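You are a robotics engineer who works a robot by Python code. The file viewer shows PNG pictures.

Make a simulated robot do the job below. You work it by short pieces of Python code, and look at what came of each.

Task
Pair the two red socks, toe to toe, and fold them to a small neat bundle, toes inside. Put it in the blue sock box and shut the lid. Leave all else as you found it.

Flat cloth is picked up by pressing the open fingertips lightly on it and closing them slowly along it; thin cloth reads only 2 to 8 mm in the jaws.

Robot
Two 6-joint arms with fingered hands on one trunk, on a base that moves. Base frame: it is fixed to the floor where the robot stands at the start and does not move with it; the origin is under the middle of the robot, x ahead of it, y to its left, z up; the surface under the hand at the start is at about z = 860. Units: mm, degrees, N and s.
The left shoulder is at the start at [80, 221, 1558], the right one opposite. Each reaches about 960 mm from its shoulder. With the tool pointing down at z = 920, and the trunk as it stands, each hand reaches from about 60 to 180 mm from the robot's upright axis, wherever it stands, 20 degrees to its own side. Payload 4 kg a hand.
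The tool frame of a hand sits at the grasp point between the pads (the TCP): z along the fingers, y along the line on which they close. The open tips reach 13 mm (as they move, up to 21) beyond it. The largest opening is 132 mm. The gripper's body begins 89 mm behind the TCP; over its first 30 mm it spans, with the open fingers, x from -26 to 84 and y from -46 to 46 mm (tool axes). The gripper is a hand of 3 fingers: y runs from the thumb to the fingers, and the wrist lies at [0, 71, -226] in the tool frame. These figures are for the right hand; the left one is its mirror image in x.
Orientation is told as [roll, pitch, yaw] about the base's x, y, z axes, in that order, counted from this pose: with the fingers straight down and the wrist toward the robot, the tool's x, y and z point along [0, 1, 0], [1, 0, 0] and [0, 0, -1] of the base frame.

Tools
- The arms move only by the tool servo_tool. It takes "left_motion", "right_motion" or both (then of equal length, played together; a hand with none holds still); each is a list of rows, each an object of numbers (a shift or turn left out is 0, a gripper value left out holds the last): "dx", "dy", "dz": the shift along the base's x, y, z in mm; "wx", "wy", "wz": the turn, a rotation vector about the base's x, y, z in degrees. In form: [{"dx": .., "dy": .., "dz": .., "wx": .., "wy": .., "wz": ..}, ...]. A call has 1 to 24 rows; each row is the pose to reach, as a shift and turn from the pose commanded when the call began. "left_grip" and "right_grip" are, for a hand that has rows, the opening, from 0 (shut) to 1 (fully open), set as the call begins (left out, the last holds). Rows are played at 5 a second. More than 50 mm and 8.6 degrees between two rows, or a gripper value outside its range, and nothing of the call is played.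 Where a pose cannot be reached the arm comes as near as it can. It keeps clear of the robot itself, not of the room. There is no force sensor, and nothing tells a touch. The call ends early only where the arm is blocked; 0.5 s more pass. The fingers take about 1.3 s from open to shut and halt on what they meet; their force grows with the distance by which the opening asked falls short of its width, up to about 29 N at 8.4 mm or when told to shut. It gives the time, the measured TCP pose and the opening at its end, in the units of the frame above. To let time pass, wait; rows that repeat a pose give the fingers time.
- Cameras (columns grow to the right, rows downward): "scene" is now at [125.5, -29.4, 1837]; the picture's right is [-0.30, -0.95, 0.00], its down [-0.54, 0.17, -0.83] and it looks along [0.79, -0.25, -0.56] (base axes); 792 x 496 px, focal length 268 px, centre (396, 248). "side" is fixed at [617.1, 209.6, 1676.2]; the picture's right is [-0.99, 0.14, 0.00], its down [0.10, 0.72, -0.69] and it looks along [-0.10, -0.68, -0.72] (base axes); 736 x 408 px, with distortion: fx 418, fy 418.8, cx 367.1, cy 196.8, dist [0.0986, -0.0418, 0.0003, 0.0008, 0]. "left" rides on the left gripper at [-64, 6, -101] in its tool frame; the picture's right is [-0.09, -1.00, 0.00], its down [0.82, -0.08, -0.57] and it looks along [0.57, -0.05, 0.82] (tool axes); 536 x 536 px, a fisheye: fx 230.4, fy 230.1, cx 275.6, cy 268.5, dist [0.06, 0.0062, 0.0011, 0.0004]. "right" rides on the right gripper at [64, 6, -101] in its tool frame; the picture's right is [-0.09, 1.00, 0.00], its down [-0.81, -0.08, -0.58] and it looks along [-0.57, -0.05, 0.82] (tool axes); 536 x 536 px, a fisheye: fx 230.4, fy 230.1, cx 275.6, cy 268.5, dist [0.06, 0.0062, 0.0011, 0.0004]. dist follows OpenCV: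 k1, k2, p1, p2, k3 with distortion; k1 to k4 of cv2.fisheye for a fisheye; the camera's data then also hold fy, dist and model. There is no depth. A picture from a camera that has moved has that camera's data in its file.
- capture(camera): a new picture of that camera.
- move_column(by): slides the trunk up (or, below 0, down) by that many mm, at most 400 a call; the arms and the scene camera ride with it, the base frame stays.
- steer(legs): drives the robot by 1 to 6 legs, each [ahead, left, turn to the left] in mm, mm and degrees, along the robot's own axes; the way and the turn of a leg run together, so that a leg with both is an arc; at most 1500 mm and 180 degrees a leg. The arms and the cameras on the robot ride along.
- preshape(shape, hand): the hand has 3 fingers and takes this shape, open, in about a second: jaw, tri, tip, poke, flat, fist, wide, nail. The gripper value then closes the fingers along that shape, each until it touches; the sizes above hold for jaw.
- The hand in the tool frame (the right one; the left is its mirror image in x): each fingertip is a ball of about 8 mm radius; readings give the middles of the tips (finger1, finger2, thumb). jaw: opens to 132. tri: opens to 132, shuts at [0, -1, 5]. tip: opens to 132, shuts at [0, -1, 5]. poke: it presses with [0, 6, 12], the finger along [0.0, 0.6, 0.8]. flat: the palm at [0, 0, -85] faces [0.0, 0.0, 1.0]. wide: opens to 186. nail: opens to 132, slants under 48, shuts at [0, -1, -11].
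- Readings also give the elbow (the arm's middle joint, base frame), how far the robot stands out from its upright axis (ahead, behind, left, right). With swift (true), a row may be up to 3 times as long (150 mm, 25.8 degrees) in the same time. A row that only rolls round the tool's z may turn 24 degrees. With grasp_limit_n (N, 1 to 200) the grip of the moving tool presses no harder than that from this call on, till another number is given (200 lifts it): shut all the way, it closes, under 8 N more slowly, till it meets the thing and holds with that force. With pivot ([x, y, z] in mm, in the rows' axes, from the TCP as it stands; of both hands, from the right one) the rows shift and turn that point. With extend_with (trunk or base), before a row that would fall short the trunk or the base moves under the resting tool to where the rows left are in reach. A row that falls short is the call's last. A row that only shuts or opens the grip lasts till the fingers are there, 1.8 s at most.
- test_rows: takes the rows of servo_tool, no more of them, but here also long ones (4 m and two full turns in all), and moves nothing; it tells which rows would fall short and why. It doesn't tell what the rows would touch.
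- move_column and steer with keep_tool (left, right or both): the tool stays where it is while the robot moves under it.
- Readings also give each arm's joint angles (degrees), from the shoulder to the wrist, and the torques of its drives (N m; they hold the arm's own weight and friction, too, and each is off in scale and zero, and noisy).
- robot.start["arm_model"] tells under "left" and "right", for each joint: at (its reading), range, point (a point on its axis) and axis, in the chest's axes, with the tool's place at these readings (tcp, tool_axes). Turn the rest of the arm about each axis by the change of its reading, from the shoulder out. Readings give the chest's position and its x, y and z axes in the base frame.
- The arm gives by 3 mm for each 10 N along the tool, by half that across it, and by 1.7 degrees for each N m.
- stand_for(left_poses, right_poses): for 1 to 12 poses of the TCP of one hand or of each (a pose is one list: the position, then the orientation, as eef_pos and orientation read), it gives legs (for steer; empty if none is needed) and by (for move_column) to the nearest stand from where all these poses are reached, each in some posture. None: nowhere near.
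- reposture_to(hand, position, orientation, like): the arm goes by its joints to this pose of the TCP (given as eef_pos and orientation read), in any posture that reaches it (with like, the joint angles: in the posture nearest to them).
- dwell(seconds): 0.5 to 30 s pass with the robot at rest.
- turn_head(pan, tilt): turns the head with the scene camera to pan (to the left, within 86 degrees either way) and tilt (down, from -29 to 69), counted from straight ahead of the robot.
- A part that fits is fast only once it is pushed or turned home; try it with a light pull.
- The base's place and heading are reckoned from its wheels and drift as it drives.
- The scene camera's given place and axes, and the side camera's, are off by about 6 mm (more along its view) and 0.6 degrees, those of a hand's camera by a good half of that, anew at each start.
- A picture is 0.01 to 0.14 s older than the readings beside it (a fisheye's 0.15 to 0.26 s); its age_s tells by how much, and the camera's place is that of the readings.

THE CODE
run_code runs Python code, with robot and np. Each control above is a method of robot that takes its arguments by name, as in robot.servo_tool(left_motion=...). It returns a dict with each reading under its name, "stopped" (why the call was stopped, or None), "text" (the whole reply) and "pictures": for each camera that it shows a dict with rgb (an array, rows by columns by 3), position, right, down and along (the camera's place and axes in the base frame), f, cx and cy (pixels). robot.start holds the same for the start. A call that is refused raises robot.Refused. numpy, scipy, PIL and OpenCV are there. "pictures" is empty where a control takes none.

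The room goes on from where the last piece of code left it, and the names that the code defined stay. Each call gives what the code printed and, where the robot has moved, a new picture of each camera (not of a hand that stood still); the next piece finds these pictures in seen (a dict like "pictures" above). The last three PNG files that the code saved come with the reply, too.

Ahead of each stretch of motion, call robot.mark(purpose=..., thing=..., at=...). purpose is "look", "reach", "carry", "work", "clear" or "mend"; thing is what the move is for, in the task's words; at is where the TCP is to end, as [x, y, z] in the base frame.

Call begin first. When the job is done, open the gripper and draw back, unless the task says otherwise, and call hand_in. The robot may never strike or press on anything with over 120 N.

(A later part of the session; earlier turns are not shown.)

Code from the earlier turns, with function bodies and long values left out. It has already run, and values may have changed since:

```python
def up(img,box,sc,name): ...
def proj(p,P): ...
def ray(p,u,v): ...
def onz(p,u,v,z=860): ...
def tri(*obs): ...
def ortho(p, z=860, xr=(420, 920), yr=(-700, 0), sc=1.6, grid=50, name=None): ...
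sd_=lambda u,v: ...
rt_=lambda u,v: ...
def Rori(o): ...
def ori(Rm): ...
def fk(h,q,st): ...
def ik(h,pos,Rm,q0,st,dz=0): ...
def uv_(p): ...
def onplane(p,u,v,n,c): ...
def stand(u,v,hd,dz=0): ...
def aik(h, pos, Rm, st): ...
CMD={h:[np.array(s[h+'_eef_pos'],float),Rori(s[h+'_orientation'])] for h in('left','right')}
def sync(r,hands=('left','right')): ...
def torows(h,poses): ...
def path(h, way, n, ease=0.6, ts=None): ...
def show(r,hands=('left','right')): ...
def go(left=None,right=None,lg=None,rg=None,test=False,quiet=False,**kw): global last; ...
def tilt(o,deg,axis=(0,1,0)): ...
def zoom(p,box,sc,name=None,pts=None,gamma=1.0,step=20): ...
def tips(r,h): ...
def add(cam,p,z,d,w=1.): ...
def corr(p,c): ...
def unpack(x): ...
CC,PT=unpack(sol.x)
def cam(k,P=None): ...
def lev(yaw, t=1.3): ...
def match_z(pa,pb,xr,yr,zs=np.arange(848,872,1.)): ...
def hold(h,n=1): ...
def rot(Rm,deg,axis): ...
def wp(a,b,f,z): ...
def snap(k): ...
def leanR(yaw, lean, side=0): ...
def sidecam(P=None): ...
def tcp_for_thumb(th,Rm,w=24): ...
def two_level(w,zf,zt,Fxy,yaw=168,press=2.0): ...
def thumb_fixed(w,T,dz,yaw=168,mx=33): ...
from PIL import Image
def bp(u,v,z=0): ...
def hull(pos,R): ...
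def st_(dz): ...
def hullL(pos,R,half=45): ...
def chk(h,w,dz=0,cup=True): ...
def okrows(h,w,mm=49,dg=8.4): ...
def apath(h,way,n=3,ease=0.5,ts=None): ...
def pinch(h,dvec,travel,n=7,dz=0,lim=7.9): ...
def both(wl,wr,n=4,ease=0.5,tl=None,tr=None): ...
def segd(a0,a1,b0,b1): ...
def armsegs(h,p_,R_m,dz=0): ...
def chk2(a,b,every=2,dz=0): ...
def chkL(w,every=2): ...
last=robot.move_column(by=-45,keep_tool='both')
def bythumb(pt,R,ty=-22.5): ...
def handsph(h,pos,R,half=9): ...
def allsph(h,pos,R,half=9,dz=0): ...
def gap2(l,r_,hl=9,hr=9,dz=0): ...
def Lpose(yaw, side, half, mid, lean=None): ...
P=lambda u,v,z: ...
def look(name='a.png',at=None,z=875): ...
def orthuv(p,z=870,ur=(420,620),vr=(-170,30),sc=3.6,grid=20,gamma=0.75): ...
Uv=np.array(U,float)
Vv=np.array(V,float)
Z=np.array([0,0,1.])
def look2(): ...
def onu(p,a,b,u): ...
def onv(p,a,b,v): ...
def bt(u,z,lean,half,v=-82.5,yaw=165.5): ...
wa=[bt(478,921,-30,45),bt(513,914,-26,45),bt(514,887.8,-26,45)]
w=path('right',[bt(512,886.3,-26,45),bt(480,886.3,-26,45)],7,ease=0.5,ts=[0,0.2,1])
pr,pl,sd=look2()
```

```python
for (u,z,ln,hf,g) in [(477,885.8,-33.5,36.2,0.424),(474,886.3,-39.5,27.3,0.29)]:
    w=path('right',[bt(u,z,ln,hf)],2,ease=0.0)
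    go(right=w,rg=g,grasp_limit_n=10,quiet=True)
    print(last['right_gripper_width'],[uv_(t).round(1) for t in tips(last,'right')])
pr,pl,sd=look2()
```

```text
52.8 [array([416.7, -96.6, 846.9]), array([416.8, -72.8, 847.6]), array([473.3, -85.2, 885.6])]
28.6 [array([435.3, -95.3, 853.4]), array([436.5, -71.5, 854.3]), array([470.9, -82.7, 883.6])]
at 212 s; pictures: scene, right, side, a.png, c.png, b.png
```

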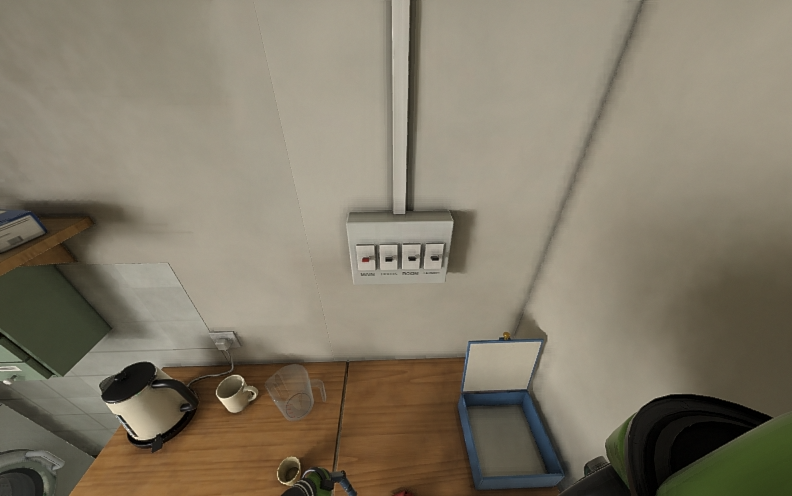

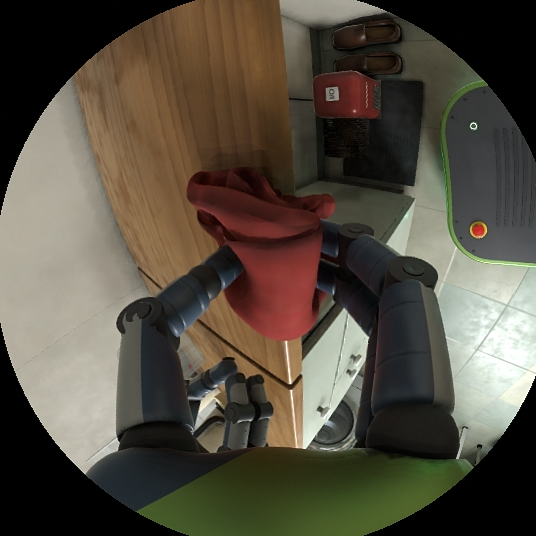

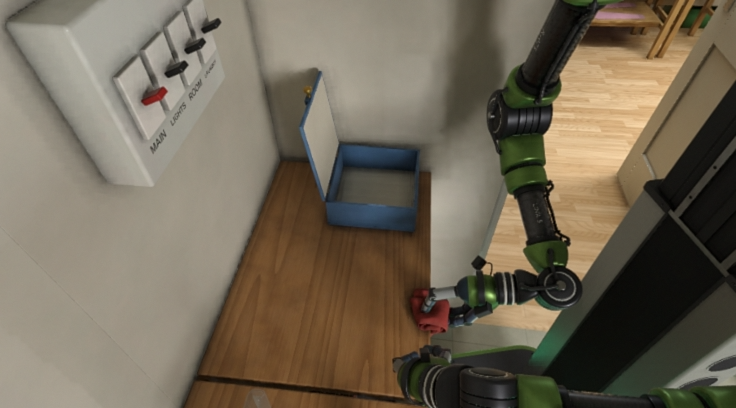

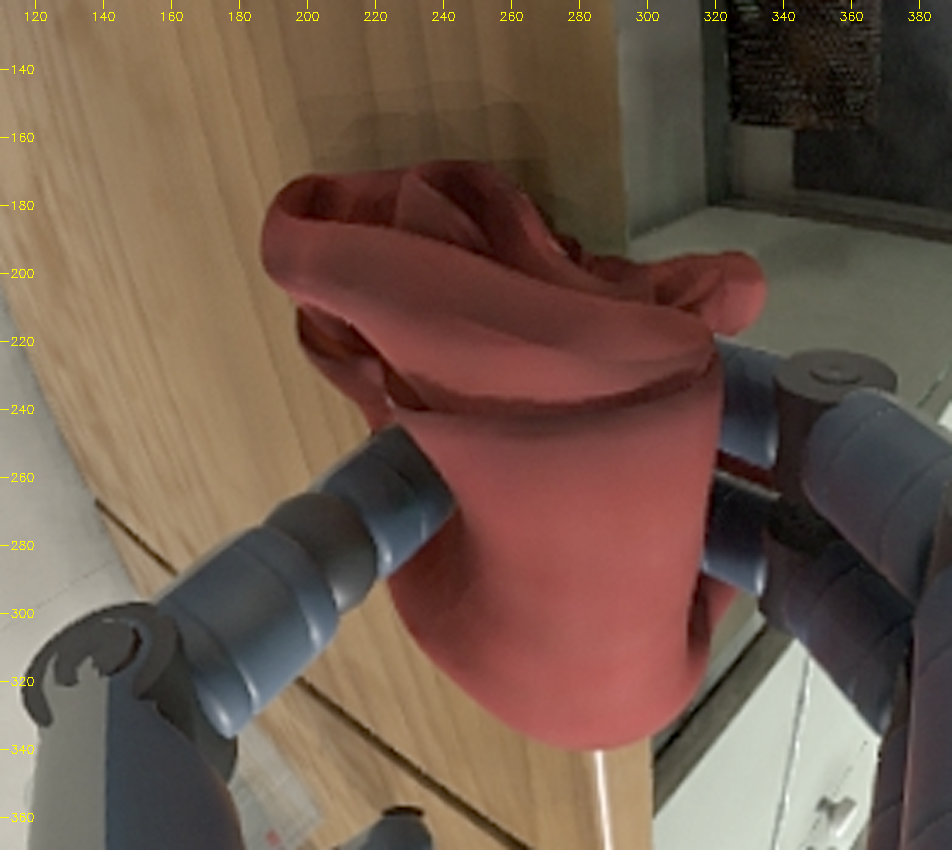

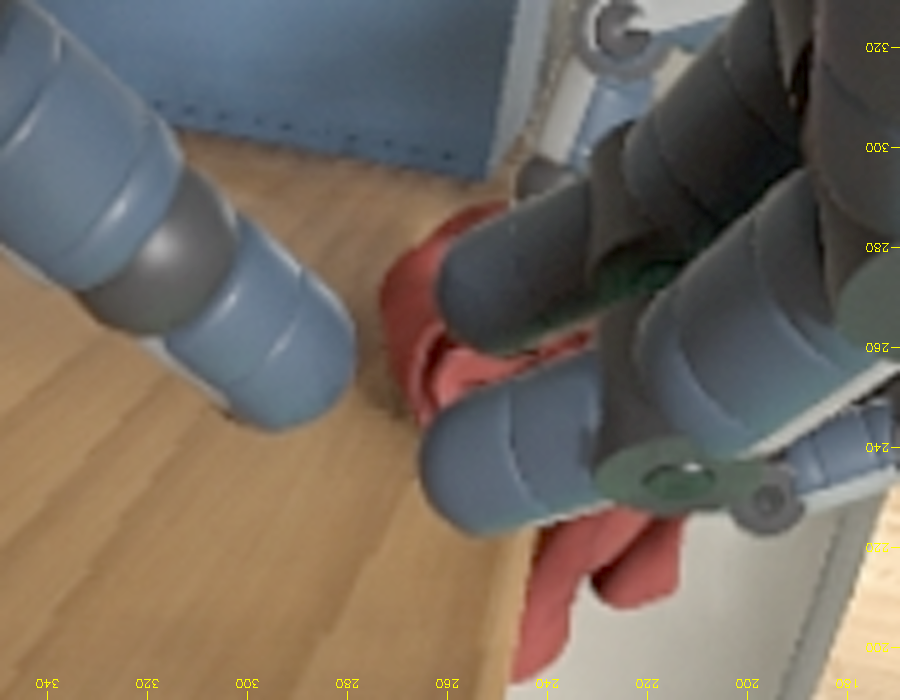

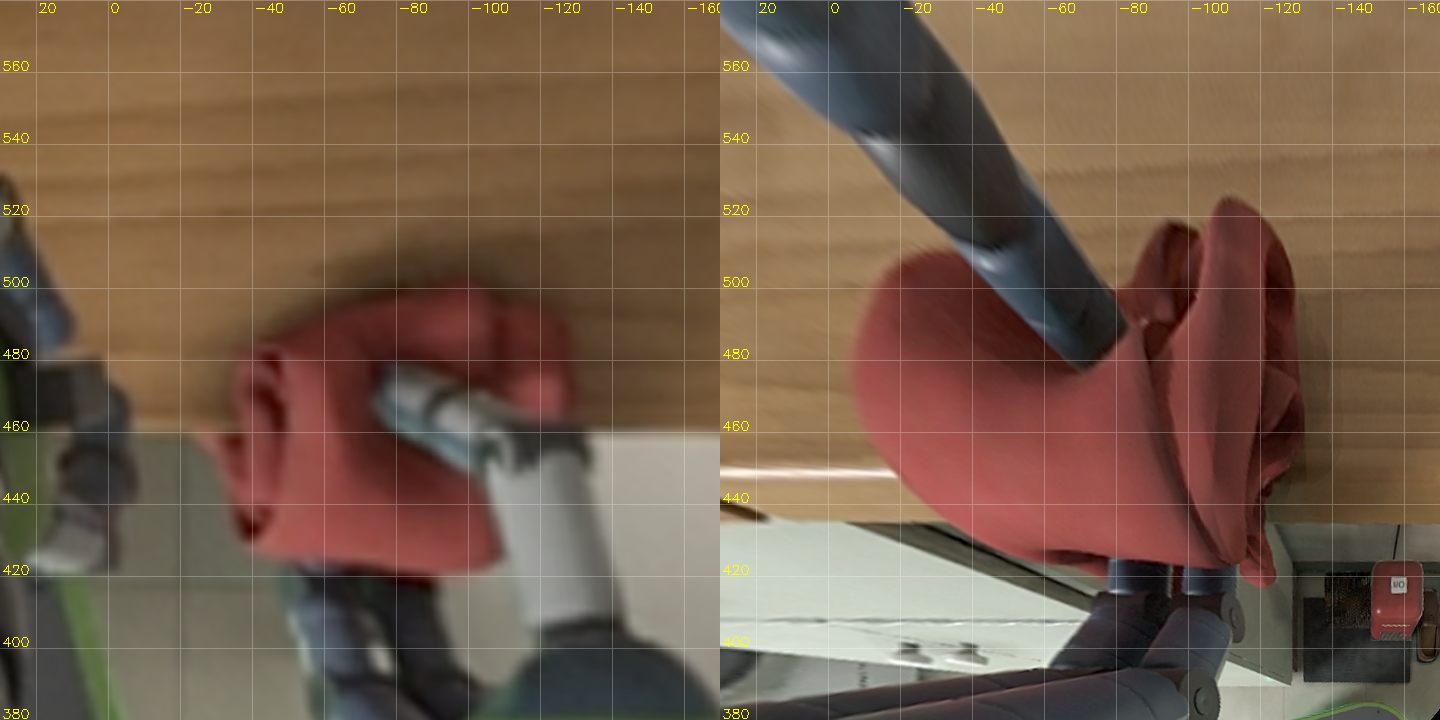

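```python
w=path('right',[bt(472,886,-43,18)],3,ease=0.0); w=w+[w[-1]]
go(right=w,rg=0,grasp_limit_n=9,quiet=True)
print(last['right_gripper_width'],last['right_fingertips'],[uv_(t).round(1) for t in tips(last,'right')])
pr,pl,sd=look2()
```

```text
25.1 [[11.7, 17.9, 3.9], [-12.9, 16.9, 4.2], [0.3, -17.6, 2.5]] [array([444.5, -97.9, 862.6]), array([445.4, -73.3, 863. ]), array([469.6, -86.5, 887.7])]
at 215 s; pictures: scene, right, side, a.png, c.png, b.png
```

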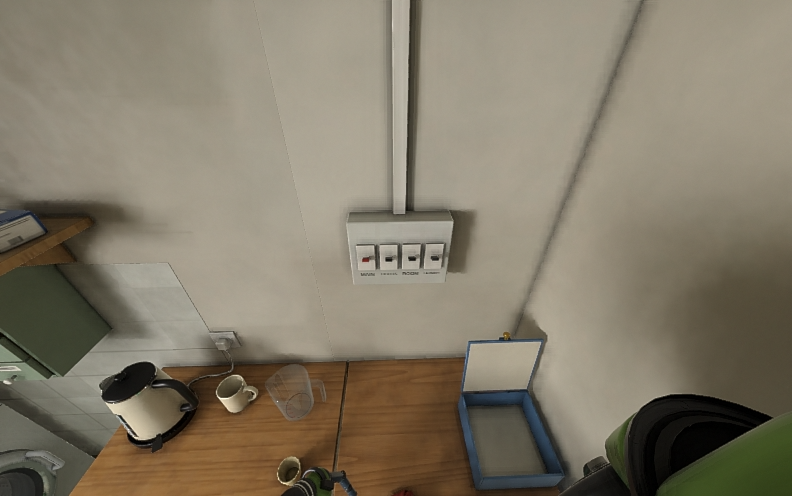

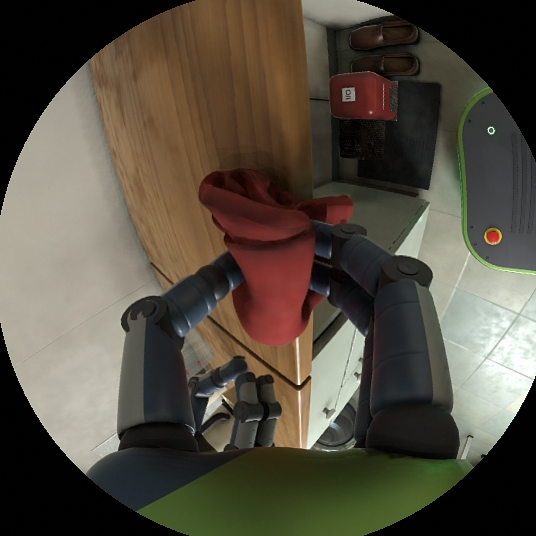

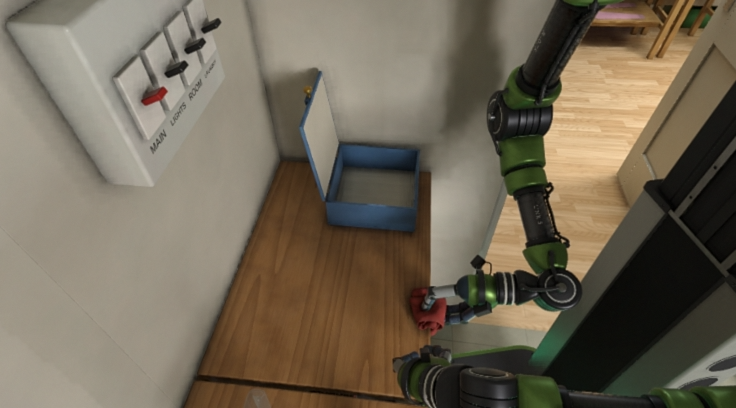

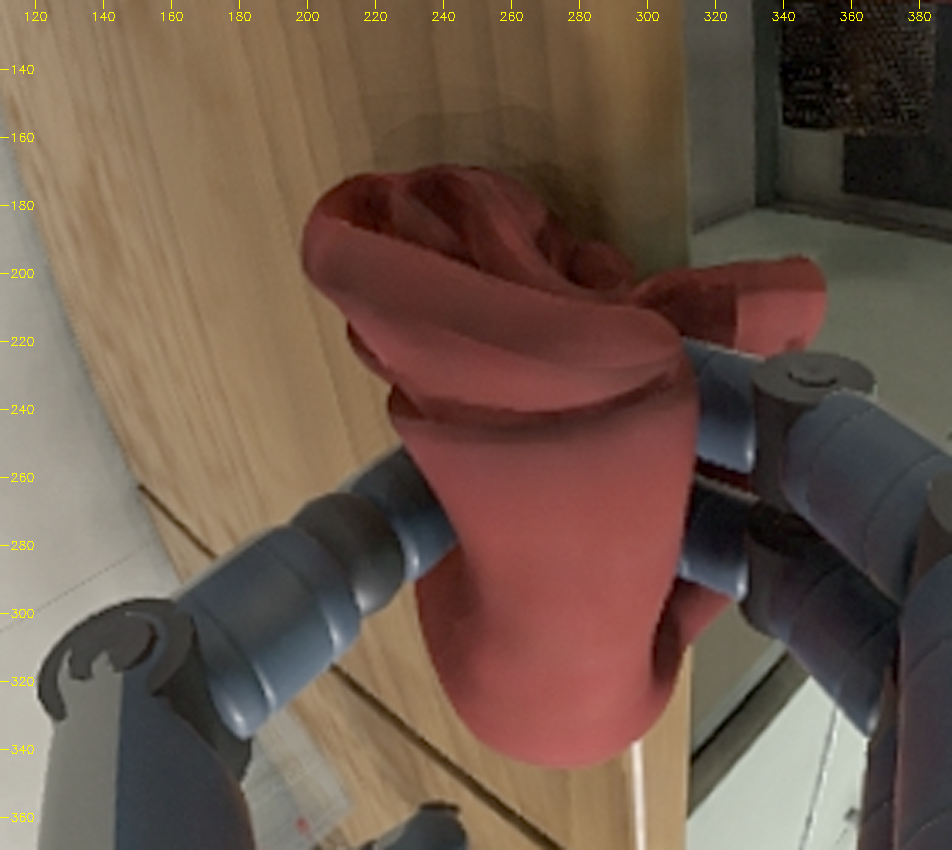

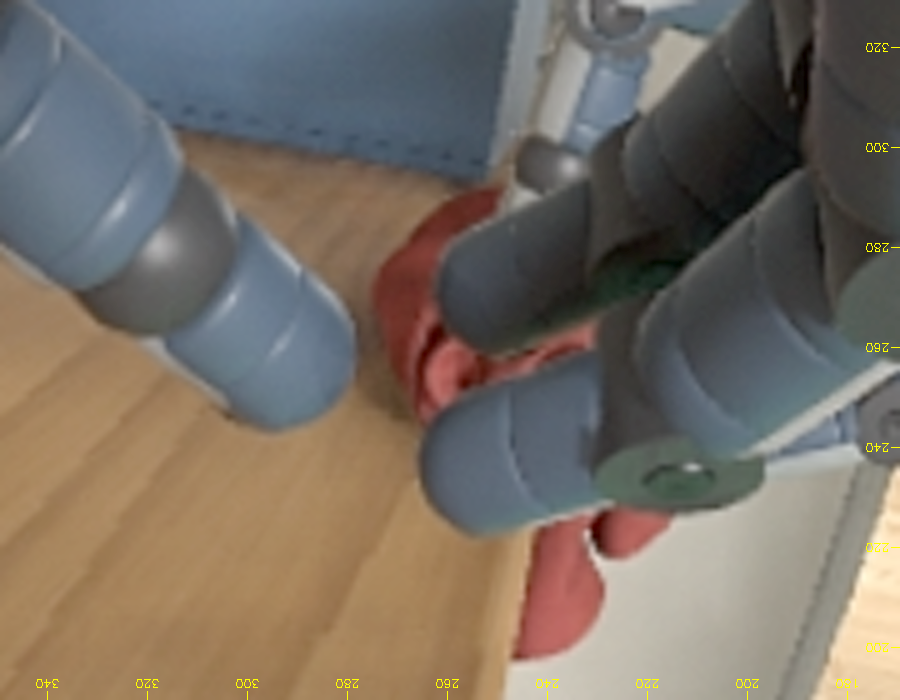

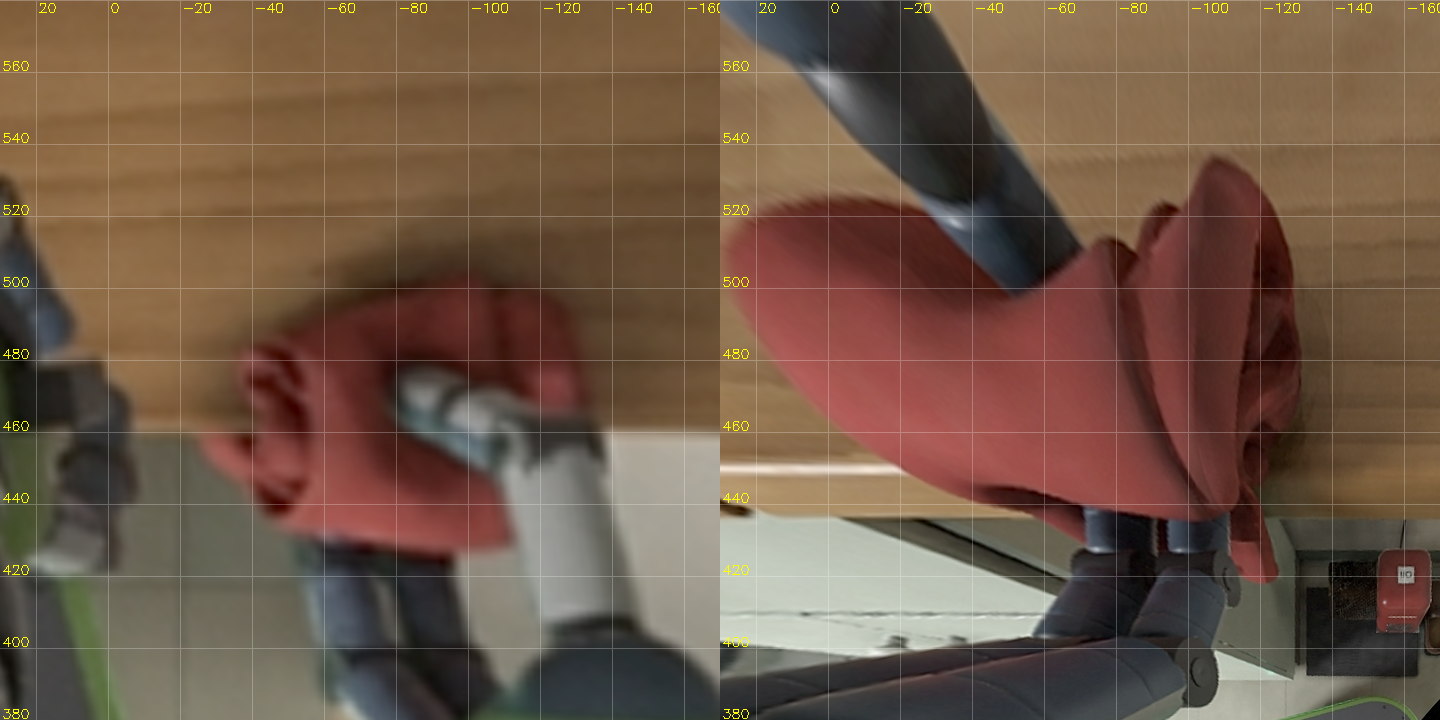

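```python
p0,R0=CMD['right']; print(uv_(p0))
robot.mark(purpose='carry',thing='red sock bundle, to the blue sock box',at=list(map(float,P(635,-405,890).round())))
w=path('right',[(p0+45*Z-2*Uv,R0),(p0+85*Z+35*Uv-15*Vv,leanR(165.5,-41))],8,ease=0.6,ts=[0,0.55,1])
go(right=w)
pr=snap('right'); pl=snap('left'); sd=snap('side'); psn=snap('scene')
zoom(pr,(110,120,390,370),3.4,'a.png',gamma=0.7)
c=proj(pl,np.array([CMD['right'][0]]))[0].astype(int); print(c)
im=zoom(pl,(c[0]-70,c[1]-70,c[0]+70,c[1]+50),6,None,gamma=0.7); Image.fromarray(im[::-1,::-1]).save('c.png')
c=proj(sd,np.array([CMD['right'][0]]))[0].astype(int)
zoom(sd,(c[0]-50,c[1]-40,c[0]+50,c[1]+50),8,'b.png',gamma=0.7);
```

```text
[455.6 -82.5 877.2]
t 217.9 stopped None
right [ 449.1 -220.9  960.3] [  0.2  41.3 165.5] w 22.3 | cmd [ 450.5 -217.2  962.2] [  0.   41.  165.5]
   tips [[12.3, 17.0, 4.7], [-12.7, 16.0, 3.4], [0.3, -17.6, 2.5]] q [-76.7, -31.3, 0.0, 109.8, -81.2, -89.9, -78.5] tq [0.48, -1.57, -1.29, 7.72, -0.97, -0.43, 0.07]
[252 352]
at 218 s; pictures: scene, right, side, a.png, c.png, b.png
```

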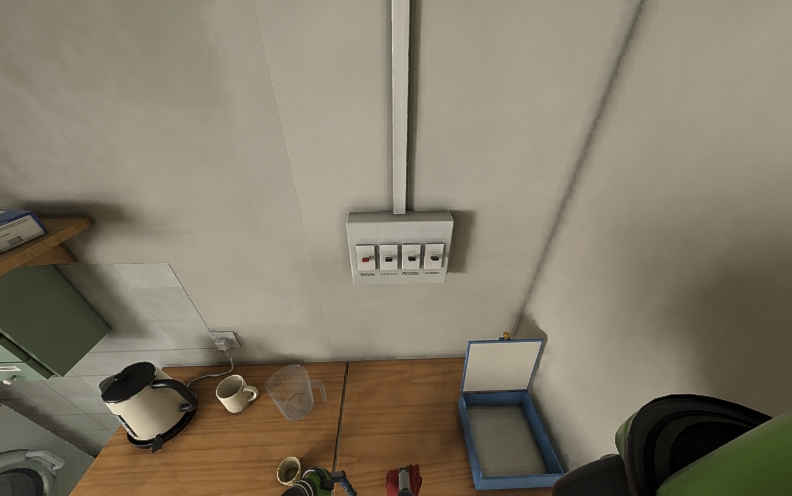

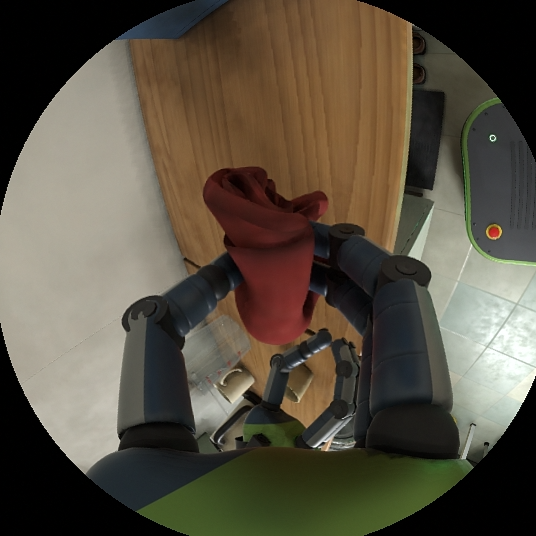

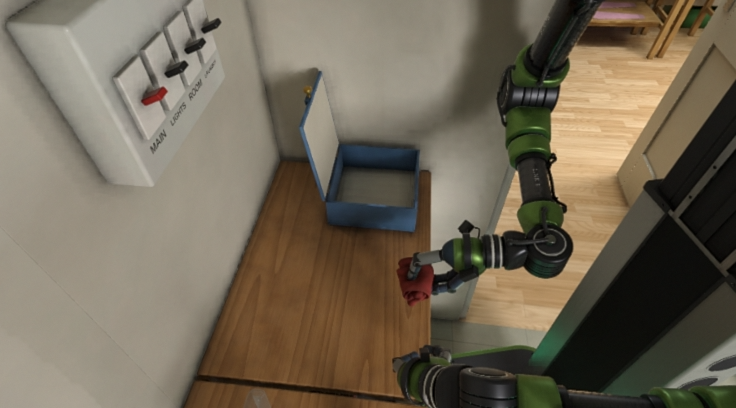

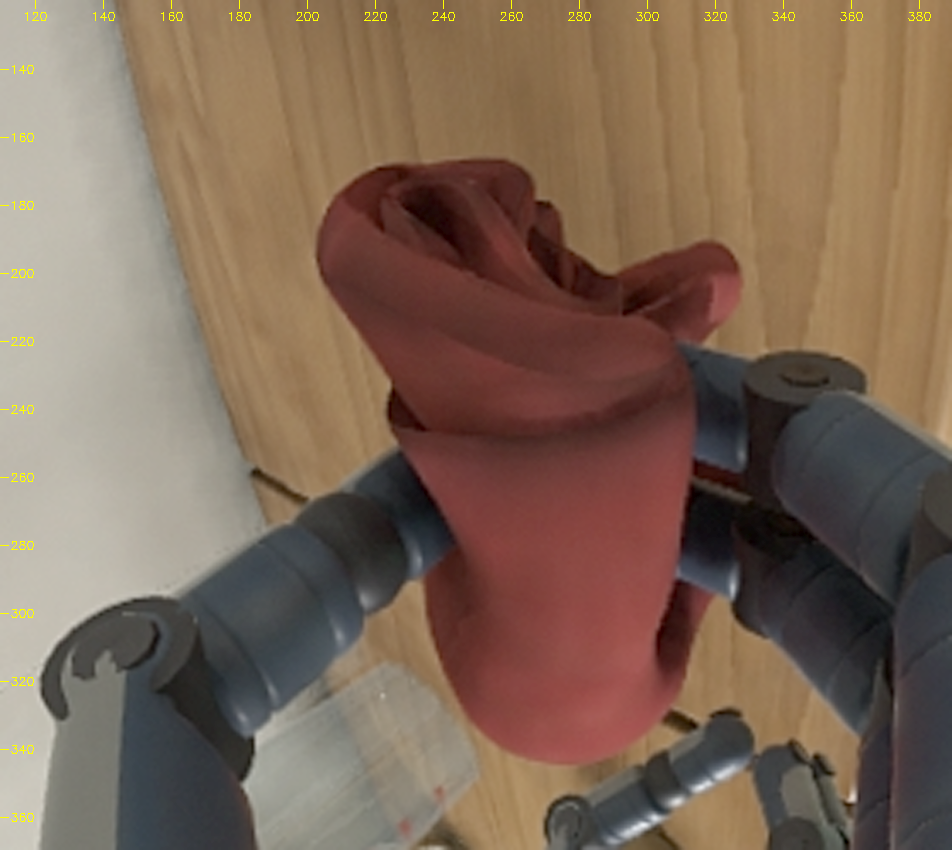

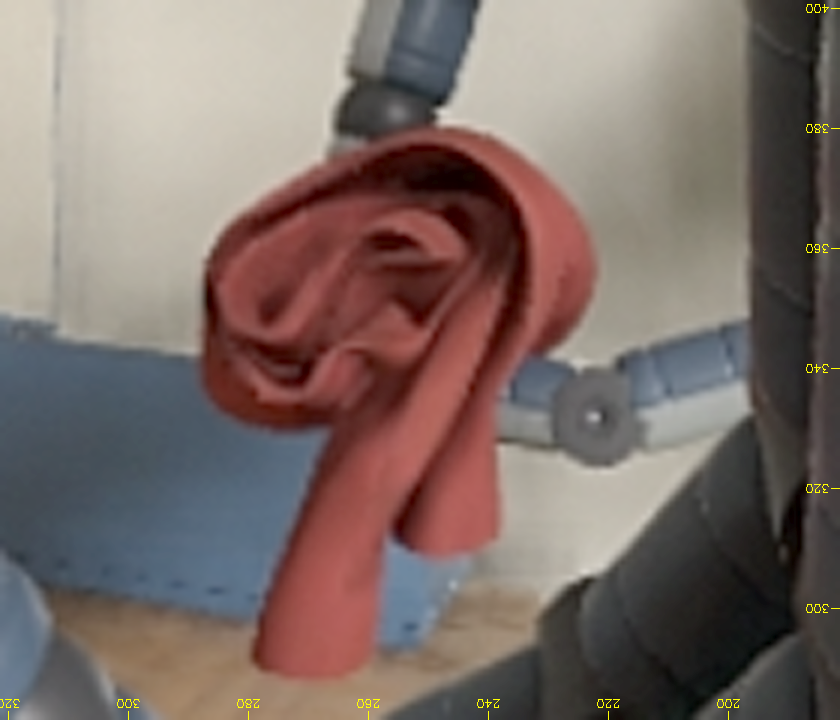

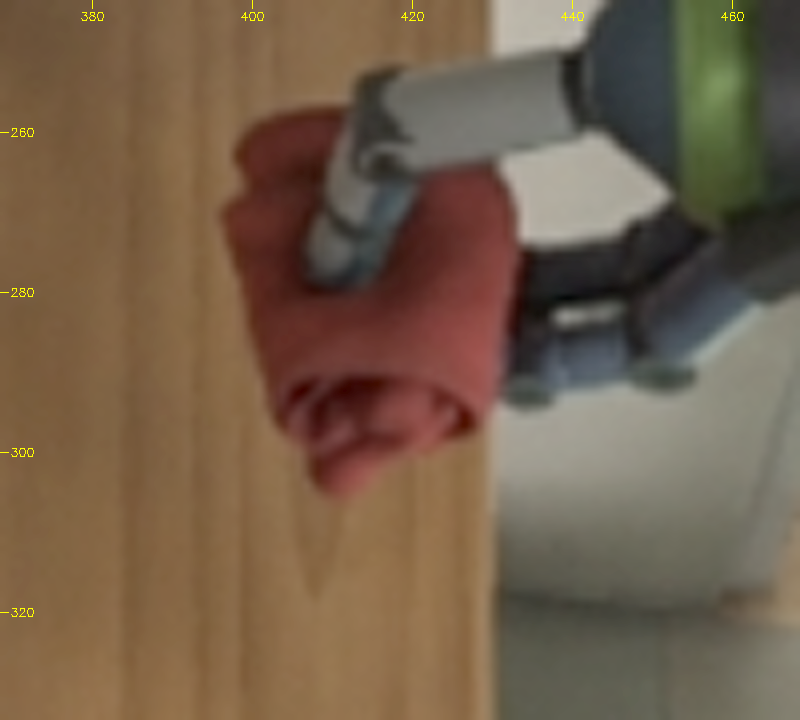

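```python
sc_=sidecam({'side':sd}); sn_=psn
rim=[P(u,v,944) for u in (501,720) for v in (-306,-523)]+[P(u,v,860) for u in (501,720) for v in (-306,-523)]+[P(754,v,1160) for v in (-306,-523)]+[P(761,-414,1175)]
zoom(sc_,(285,55,440,245),5,'a.png',pts=rim,gamma=0.7,step=10)
zoom(sn_,(445,320,585,496),5.5,'b.png',pts=rim,gamma=0.7,step=10);
print(CC)
```

```text
{'right': array([ 1.2, -0.7,  1.9,  0.4, -0. ,  0.2]), 'left': array([ 1.2, -0.3, -4. ,  0. ,  0. ,  0.1]), 'scene': array([ 2.1,  0.7, -6.5, -0.2,  0.3, -0.1]), 'side': array([-2. ,  3.5, -1.5, -0.2,  0. ,  0.1])}
at 218 s; pictures: a.png, b.png
```

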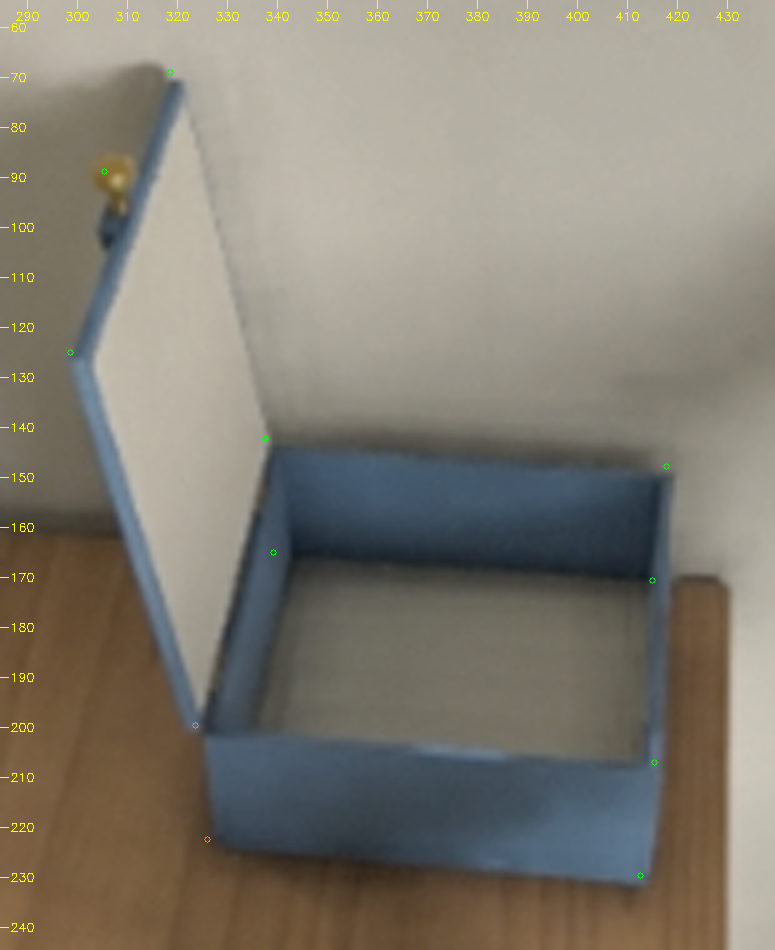

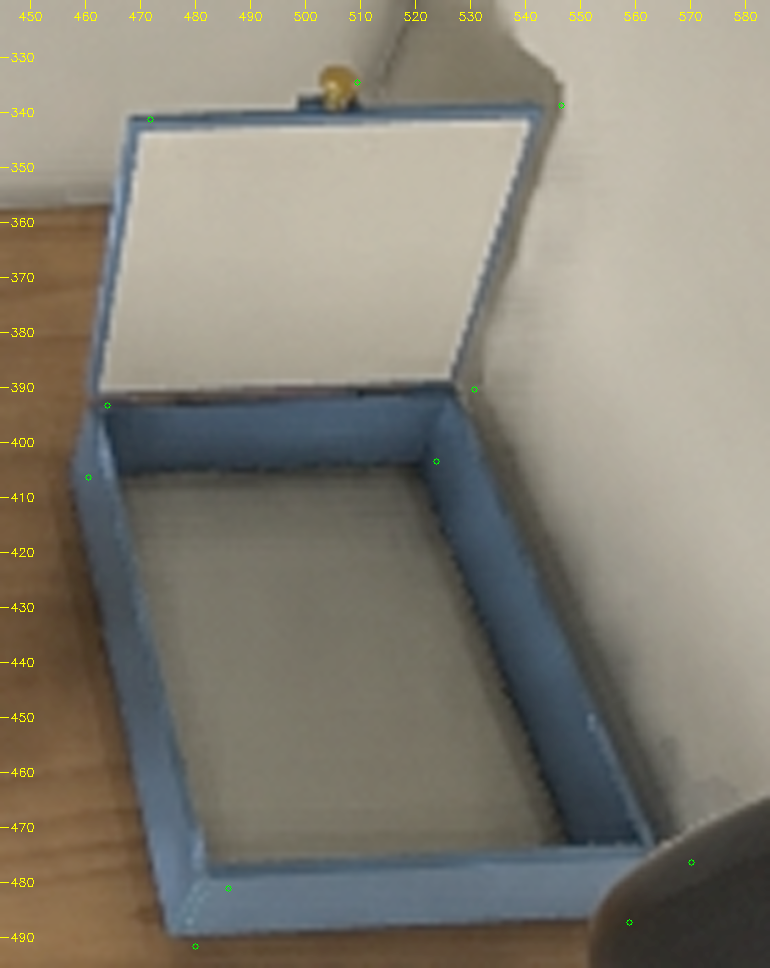

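```python
print('rim far',[uv_(onz(sc_,*px,944)).round() for px in[(339,144),(418.5,149.5)]],'rim near',[uv_(onz(sc_,*px,944)).round() for px in[(325.5,201),(417,207.5)]],'base near',[uv_(onz(sc_,*px,860)).round() for px in[(327.5,224.5),(413.5,231.5)]])
print('floor',[onv(sc_,*px,-511) for px in [(343,165.5),(380,168),(414,170.5)]])
BX=dict(u0=497,u1=716,v0=-518,v1=-301,z=945,t=6)
def boxgap(c,r,lid=True):
    u=c@Uv; v=c@Vv; z=c[:,2]; out={}
    def d(u0,u1,v0,v1,z0,z1):
        return (np.sqrt(np.maximum(0,np.maximum(u0-u,u-u1))**2+np.maximum(0,np.maximum(v0-v,v-v1))**2+np.maximum(0,np.maximum(z0-z,z-z1))**2)-r).min()
    b=BX
    out['front']=d(b['u0'],b['u0']+b['t'],b['v0'],b['v1'],860,b['z']); out['back']=d(b['u1']-b['t'],b['u1'],b['v0'],b['v1'],860,1160 if lid else b['z'])
    out['left']=d(b['u0'],b['u1'],b['v1']-b['t'],b['v1'],860,b['z']); out['right']=d(b['u0'],b['u1'],b['v0'],b['v0']+b['t'],860,b['z'])
    out['wall']=(v-r+528).min(); out['zmin']=(z-r).min()
    return {k:round(float(x)) for k,x in out.items()}
for (u,v,z,ln,hf) in [(560,-300,1030,-40,17),(650,-395,1030,-38,17),(652,-395,930,-36,17),(640,-395,905,-36,17),(625,-395,888,-36,17),(612,-395,888,-20,34),(612,-395,990,-20,34)]:
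    R_=leanR(165.5,ln); p_=P(u,v,z); c,r,q,D=allsph('right',p_,R_,hf,0)
    print((u,v,z,ln),q.round(),round(D),boxgap(c,r))
```

```text
rim far [array([ 715., -516.,  944.]), array([ 499., -516.,  944.])] rim near [array([ 715., -302.,  944.]), array([ 497., -305.,  944.])] base near [array([ 715., -299.,  860.]), array([ 498., -300.,  860.])]
floor [array([ 707., -511.,  870.]), array([ 601., -511.,  871.]), array([ 505., -511.,  871.])]
(560, -300, 1030, -40) [ 39. -48.   0. 129.  85. -24.  91.] 380 {'front': 64, 'back': 113, 'left': 62, 'right': 195, 'wall': 142, 'zmin': 1007}
(650, -395, 1030, -38) [ 52. -26.   0. 121.  66. -40. 112.] 422 {'front': 102, 'back': 20, 'left': 95, 'right': 117, 'wall': 47, 'zmin': 1007}
(652, -395, 930, -36) [ 51. -23.   0. 103.  80. -35.  92.] 507 {'front': 64, 'back': 16, 'left': 60, 'right': 60, 'wall': 47, 'zmin': 907}
(640, -395, 905, -36) [ 53. -24.   0.  99.  86. -37.  84.] 526 {'front': 41, 'back': 28, 'left': 60, 'right': 43, 'wall': 47, 'zmin': 882}
(625, -395, 888, -36) [ 56. -24.   0.  96.  90. -39.  78.] 537 {'front': 19, 'back': 43, 'left': 60, 'right': 35, 'wall': 47, 'zmin': 865}
(612, -395, 888, -20) [ 50. -23.   0. 103.  53. -39. 115.] 505 {'front': 33, 'back': 39, 'left': 60, 'right': 44, 'wall': 47, 'zmin': 863}
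(612, -395, 990, -20) [ 50. -25.   0. 122.  40. -50. 132.] 415 {'front': 63, 'back': 39, 'left': 73, 'right': 100, 'wall': 47, 'zmin': 965}
at 218 s; pictures: none, as the robot has not moved
```

```python
wc=[(P(585,-170,1010),leanR(165.5,-36)),(P(645,-285,1032),leanR(165.5,-33)),(P(650,-398,1015),leanR(165.5,-35))]
w=path('right',wc,18,ease=0.6); print(okrows('right',w))
for p_,R_m in w[::2]+[w[-1]]:
    c,r,q,D=allsph('right',p_,R_m,17,0); print(uv_(p_).round(),q.round(),round(D),boxgap(c,r))
r=go(right=w,test=True)
```

```text
True
[ 500. -102.  967.] [-71. -32.   0. 112. -81. -84. -81.] 467 {'front': 161, 'back': 260, 'left': 161, 'right': 280, 'wall': 36, 'zmin': 944}
[ 526. -117.  981.] [-60. -34.   0. 116. -81. -73. -84.] 447 {'front': 149, 'back': 231, 'left': 149, 'right': 307, 'wall': 29, 'zmin': 958}
[ 558. -140.  997.] [-44. -36.   0. 120. -79. -58. -91.] 423 {'front': 139, 'back': 191, 'left': 139, 'right': 311, 'wall': 39, 'zmin': 974}
[ 588. -174. 1011.] [ -25.  -37.    0.  124.  -71.  -41. -103.] 403 {'front': 118, 'back': 144, 'left': 116, 'right': 287, 'wall': 76, 'zmin': 989}
[ 616. -218. 1023.] [  -4.  -36.    0.  127.  -49.  -25. -128.] 390 {'front': 101, 'back': 92, 'left': 88, 'right': 257, 'wall': 138, 'zmin': 1001}
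[ 639. -267. 1031.] [  15.  -34.    0.  127.   -0.  -21. -180.] 387 {'front': 101, 'back': 39, 'left': 68, 'right': 224, 'wall': 175, 'zmin': 1009}
[ 651. -314. 1031.] [ 29. -31.   0. 126.  33. -26. 145.] 396 {'front': 106, 'back': 14, 'left': 64, 'right': 190, 'wall': 128, 'zmin': 1009}
[ 653. -356. 1025.] [ 41. -28.   0. 123.  51. -33. 127.] 410 {'front': 104, 'back': 13, 'left': 67, 'right': 150, 'wall': 86, 'zmin': 1003}
[ 651. -387. 1018.] [ 49. -26.   0. 120.  59. -39. 117.] 424 {'front': 97, 'back': 15, 'left': 82, 'right': 118, 'wall': 55, 'zmin': 996}
[ 650. -398. 1015.] [ 52. -25.   0. 119.  61. -41. 115.] 430 {'front': 94, 'back': 17, 'left': 88, 'right': 108, 'wall': 44, 'zmin': 993}
right hand would fall short: row 11, 12, 13, 14, 15, 16, 17, 18 (row 11: the arm would meet the robot's body; short by 11.0 mm and 0.0 degrees; the last pose is in reach with the trunk moved by 50.0 mm; with extend_with the robot looks for a place from which the rows are in reach)
right fingertips at the last pose, as now bent (base frame): [[515.0, -560.0, 1001.0], [522.0, -537.0, 1002.0], [545.0, -556.0, 1022.0]]
at 218 s; pictures: scene, side
```

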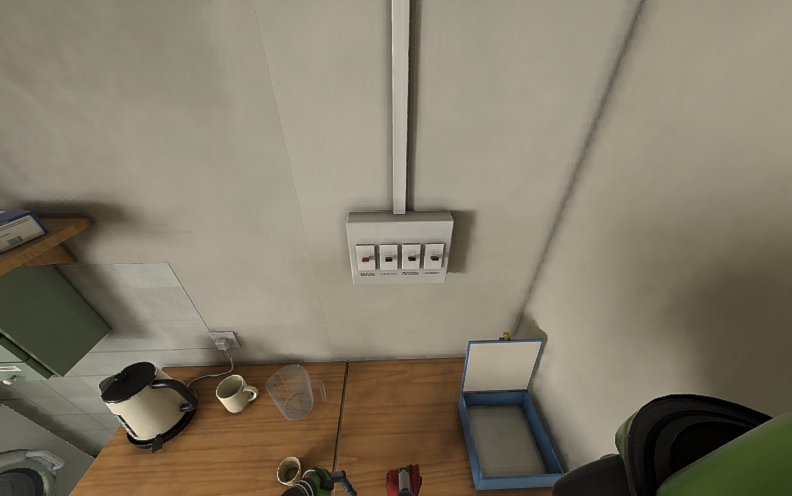

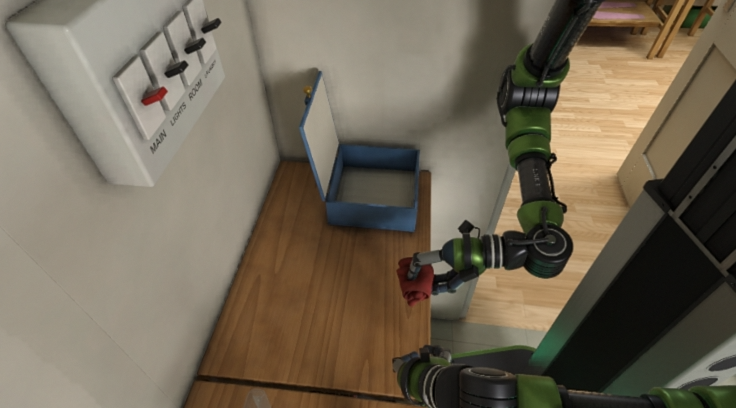

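```python
for yaw in (75.5,90):
  for (u,v,z,ln,hf) in [(606,-455,1020,-36,17),(606,-455,935,-36,17),(606,-445,910,-36,17),(606,-430,893,-36,17),(606,-416,893,-20,34),(606,-416,1000,-20,34)]:
    R_=leanR(yaw,ln); p_=P(u,v,z); c,r,q,D=allsph('right',p_,R_,hf,0)
    print(yaw,(u,v,z,ln),q.round(),round(D),boxgap(c,r))
wc=[(P(560,-190,1012),leanR(138,-38)),(P(598,-330,1035),leanR(100,-36)),(P(606,-452,1012),leanR(75.5,-36))]
w=path('right',wc,18,ease=0.6); print(okrows('right',w))
for p_,R_m in w[::2]+[w[-1]]:
    c,r,q,D=allsph('right',p_,R_m,17,0); print(uv_(p_).round(),q.round(),round(D),boxgap(c,r),gap2(CMD['left'],(p_,R_m),13,17)[:8])
r=go(right=w,test=True)
```

```text
75.5 (606, -455, 1020, -36) [ 15. -10.   0. 107. -76. -92. -97.] 487 {'front': 101, 'back': 53, 'left': 97, 'right': 83, 'wall': 31, 'zmin': 997}
75.5 (606, -455, 935, -36) [ 15.  -8.   0.  92. -76. -89. -84.] 554 {'front': 56, 'back': 52, 'left': 64, 'right': 30, 'wall': 31, 'zmin': 912}
75.5 (606, -445, 910, -36) [ 13.  -7.   0.  86. -76. -89. -79.] 575 {'front': 36, 'back': 53, 'left': 44, 'right': 32, 'wall': 41, 'zmin': 887}
75.5 (606, -430, 893, -36) [ 10.  -6.   0.  82. -75. -91. -76.] 590 {'front': 25, 'back': 54, 'left': 23, 'right': 42, 'wall': 56, 'zmin': 870}
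75.5 (606, -416, 893, -20) [ 16.  -9.   0.  93. -60. -86. -86.] 550 {'front': 37, 'back': 51, 'left': 33, 'right': 37, 'wall': 53, 'zmin': 868}
75.5 (606, -416, 1000, -20) [  16.   -9.    0.  111.  -60.  -95. -101.] 467 {'front': 90, 'back': 56, 'left': 71, 'right': 80, 'wall': 53, 'zmin': 975}
90 (606, -455, 1020, -36) [  16.  -17.    0.  114.  -74.  -77. -100.] 457 {'front': 90, 'back': 78, 'left': 96, 'right': 80, 'wall': 32, 'zmin': 997}
90 (606, -455, 935, -36) [ 16. -15.   0.  98. -78. -73. -86.] 528 {'front': 50, 'back': 78, 'left': 63, 'right': 30, 'wall': 32, 'zmin': 912}
90 (606, -445, 910, -36) [ 14. -14.   0.  93. -78. -75. -82.] 550 {'front': 26, 'back': 78, 'left': 44, 'right': 33, 'wall': 42, 'zmin': 887}
90 (606, -430, 893, -36) [ 11. -13.   0.  89. -79. -77. -78.] 565 {'front': 12, 'back': 78, 'left': 23, 'right': 43, 'wall': 57, 'zmin': 870}
90 (606, -416, 893, -20) [ 17. -14.   0.  98. -60. -73. -93.] 530 {'front': 30, 'back': 69, 'left': 31, 'right': 39, 'wall': 55, 'zmin': 868}
90 (606, -416, 1000, -20) [  17.  -15.    0.  116.  -57.  -82. -108.] 444 {'front': 84, 'back': 69, 'left': 70, 'right': 81, 'wall': 55, 'zmin': 975}
True
[ 498. -105.  968.] [-71. -31.   0. 111. -81. -87. -80.] 468 {'front': 163, 'back': 258, 'left': 163, 'right': 278, 'wall': 40, 'zmin': 945} gap 90 a
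[ 522. -130.  984.] [-62. -31.   0. 115. -80. -86. -84.] 452 {'front': 155, 'back': 221, 'left': 155, 'right': 296, 'wall': 44, 'zmin': 961} gap 110 
[ 548. -164. 1003.] [-51. -30.   0. 118. -79. -86. -89.] 437 {'front': 132, 'back': 175, 'left': 128, 'right': 318, 'wall': 60, 'zmin': 980} gap 143 
[ 565. -207. 1016.] [-40. -28.   0. 120. -78. -88. -92.] 427 {'front': 107, 'back': 133, 'left': 98, 'right': 298, 'wall': 82, 'zmin': 993} gap 156 
[ 577. -252. 1027.] [-29. -26.   0. 120. -77. -90. -94.] 424 {'front': 93, 'back': 104, 'left': 74, 'right': 256, 'wall': 110, 'zmin': 1004} gap 172 
[ 590. -299. 1034.] [-18. -22.   0. 119. -76. -92. -97.] 429 {'front': 90, 'back': 92, 'left': 66, 'right': 213, 'wall': 144, 'zmin': 1011} gap 192 
[ 602. -349. 1034.] [ -6. -18.   0. 116. -76. -93. -98.] 444 {'front': 94, 'back': 85, 'left': 70, 'right': 168, 'wall': 139, 'zmin': 1012} gap 226 
[ 605. -398. 1026.] [  4. -14.   0. 112. -76. -93. -98.] 465 {'front': 97, 'back': 72, 'left': 69, 'right': 123, 'wall': 88, 'zmin': 1003} gap 267 
[ 606. -438. 1016.] [ 12. -11.   0. 108. -76. -93. -96.] 485 {'front': 96, 'back': 60, 'left': 82, 'right': 88, 'wall': 48, 'zmin': 993} gap 291 
[ 606. -452. 1012.] [ 14. -10.   0. 106. -76. -92. -96.] 493 {'front': 96, 'back': 53, 'left': 90, 'right': 77, 'wall': 34, 'zmin': 989} gap 295 
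every row is in reach
right fingertips at the last pose, as now bent (base frame): [[464.0, -579.0, 998.0], [487.0, -585.0, 999.0], [469.0, -608.0, 1020.0]]
at 218 s; pictures: scene, side
```

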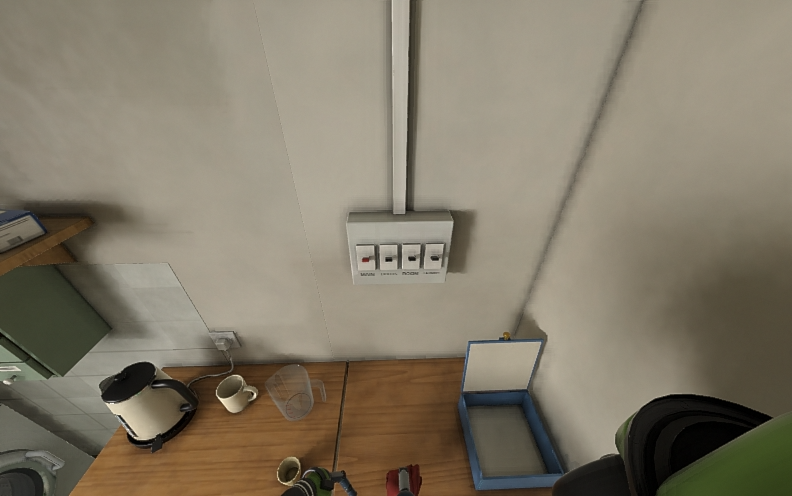

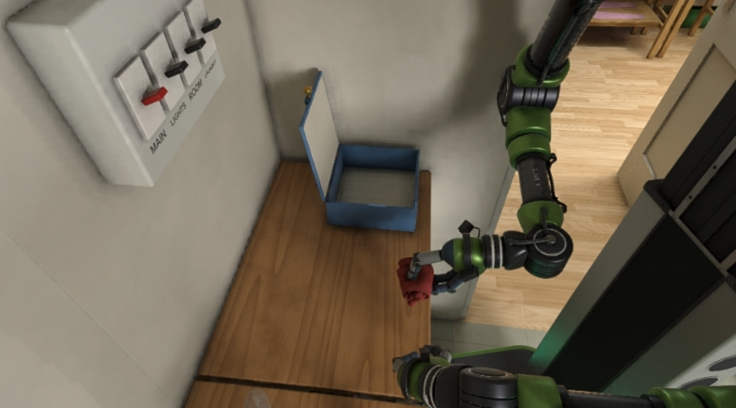

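```python
wc=[(P(560,-190,1012),leanR(138,-38)),(P(598,-330,1036),leanR(100,-36)),(P(608,-432,1008),leanR(78,-36)),(P(608,-447,965),leanR(75.5,-36))]
w=path('right',wc,22,ease=0.6); print(okrows('right',w))
for p_,R_m in w[9::2]+[w[-1]]:
    c,r,q,D=allsph('right',p_,R_m,17,0); tail=p_+R_m@np.array([0,0,0.])+np.array([0,0,-68]); print(uv_(p_).round(),boxgap(c,r))
go(right=w)
pr=snap('right'); sd=snap('side'); psn=snap('scene')
zoom(sd,(300,95,440,245),6,'a.png',gamma=0.7,step=10)
zoom(psn,(445,370,585,496),6,'b.png',gamma=0.7,step=10)
pts=[P(u,v,z) for u in (503,710) for v in (-307,-512) for z in (865,870,875,944)]
zoom(pr,(0,0,536,536),2,'c.png',pts=pts,gamma=0.6,step=20);
```

```text
True
[ 575. -242. 1025.] {'front': 95, 'back': 109, 'left': 79, 'right': 265, 'wall': 103, 'zmin': 1002}
[ 586. -283. 1033.] {'front': 91, 'back': 95, 'left': 68, 'right': 228, 'wall': 132, 'zmin': 1010}
[ 597. -325. 1036.] {'front': 93, 'back': 88, 'left': 68, 'right': 190, 'wall': 160, 'zmin': 1013}
[ 605. -374. 1031.] {'front': 96, 'back': 81, 'left': 70, 'right': 145, 'wall': 113, 'zmin': 1008}
[ 608. -418. 1017.] {'front': 95, 'back': 65, 'left': 70, 'right': 102, 'wall': 68, 'zmin': 994}
[ 608. -439.  996.] {'front': 88, 'back': 55, 'left': 69, 'right': 72, 'wall': 47, 'zmin': 973}
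[ 608. -447.  965.] {'front': 79, 'back': 51, 'left': 64, 'right': 47, 'wall': 39, 'zmin': 942}
[ 608. -447.  965.] {'front': 79, 'back': 51, 'left': 64, 'right': 47, 'wall': 39, 'zmin': 942}
t 222.9 stopped None
right [ 477.2 -586.5  963.1] [ 0.1 35.9 75.9] w 22.2 | cmd [ 476.7 -585.   965. ] [ 0.  36.  75.5]
   tips [[12.3, 17.0, 4.7], [-12.7, 16.0, 3.4], [0.0, -16.9, 3.2]] q [13.6, -9.6, 0.0, 98.0, -75.9, -90.6, -88.1] tq [1.01, 5.15, -1.24, 7.83, -0.88, -0.06, 0.13]
at 223 s; pictures: scene, right, side, a.png, b.png, c.png
```

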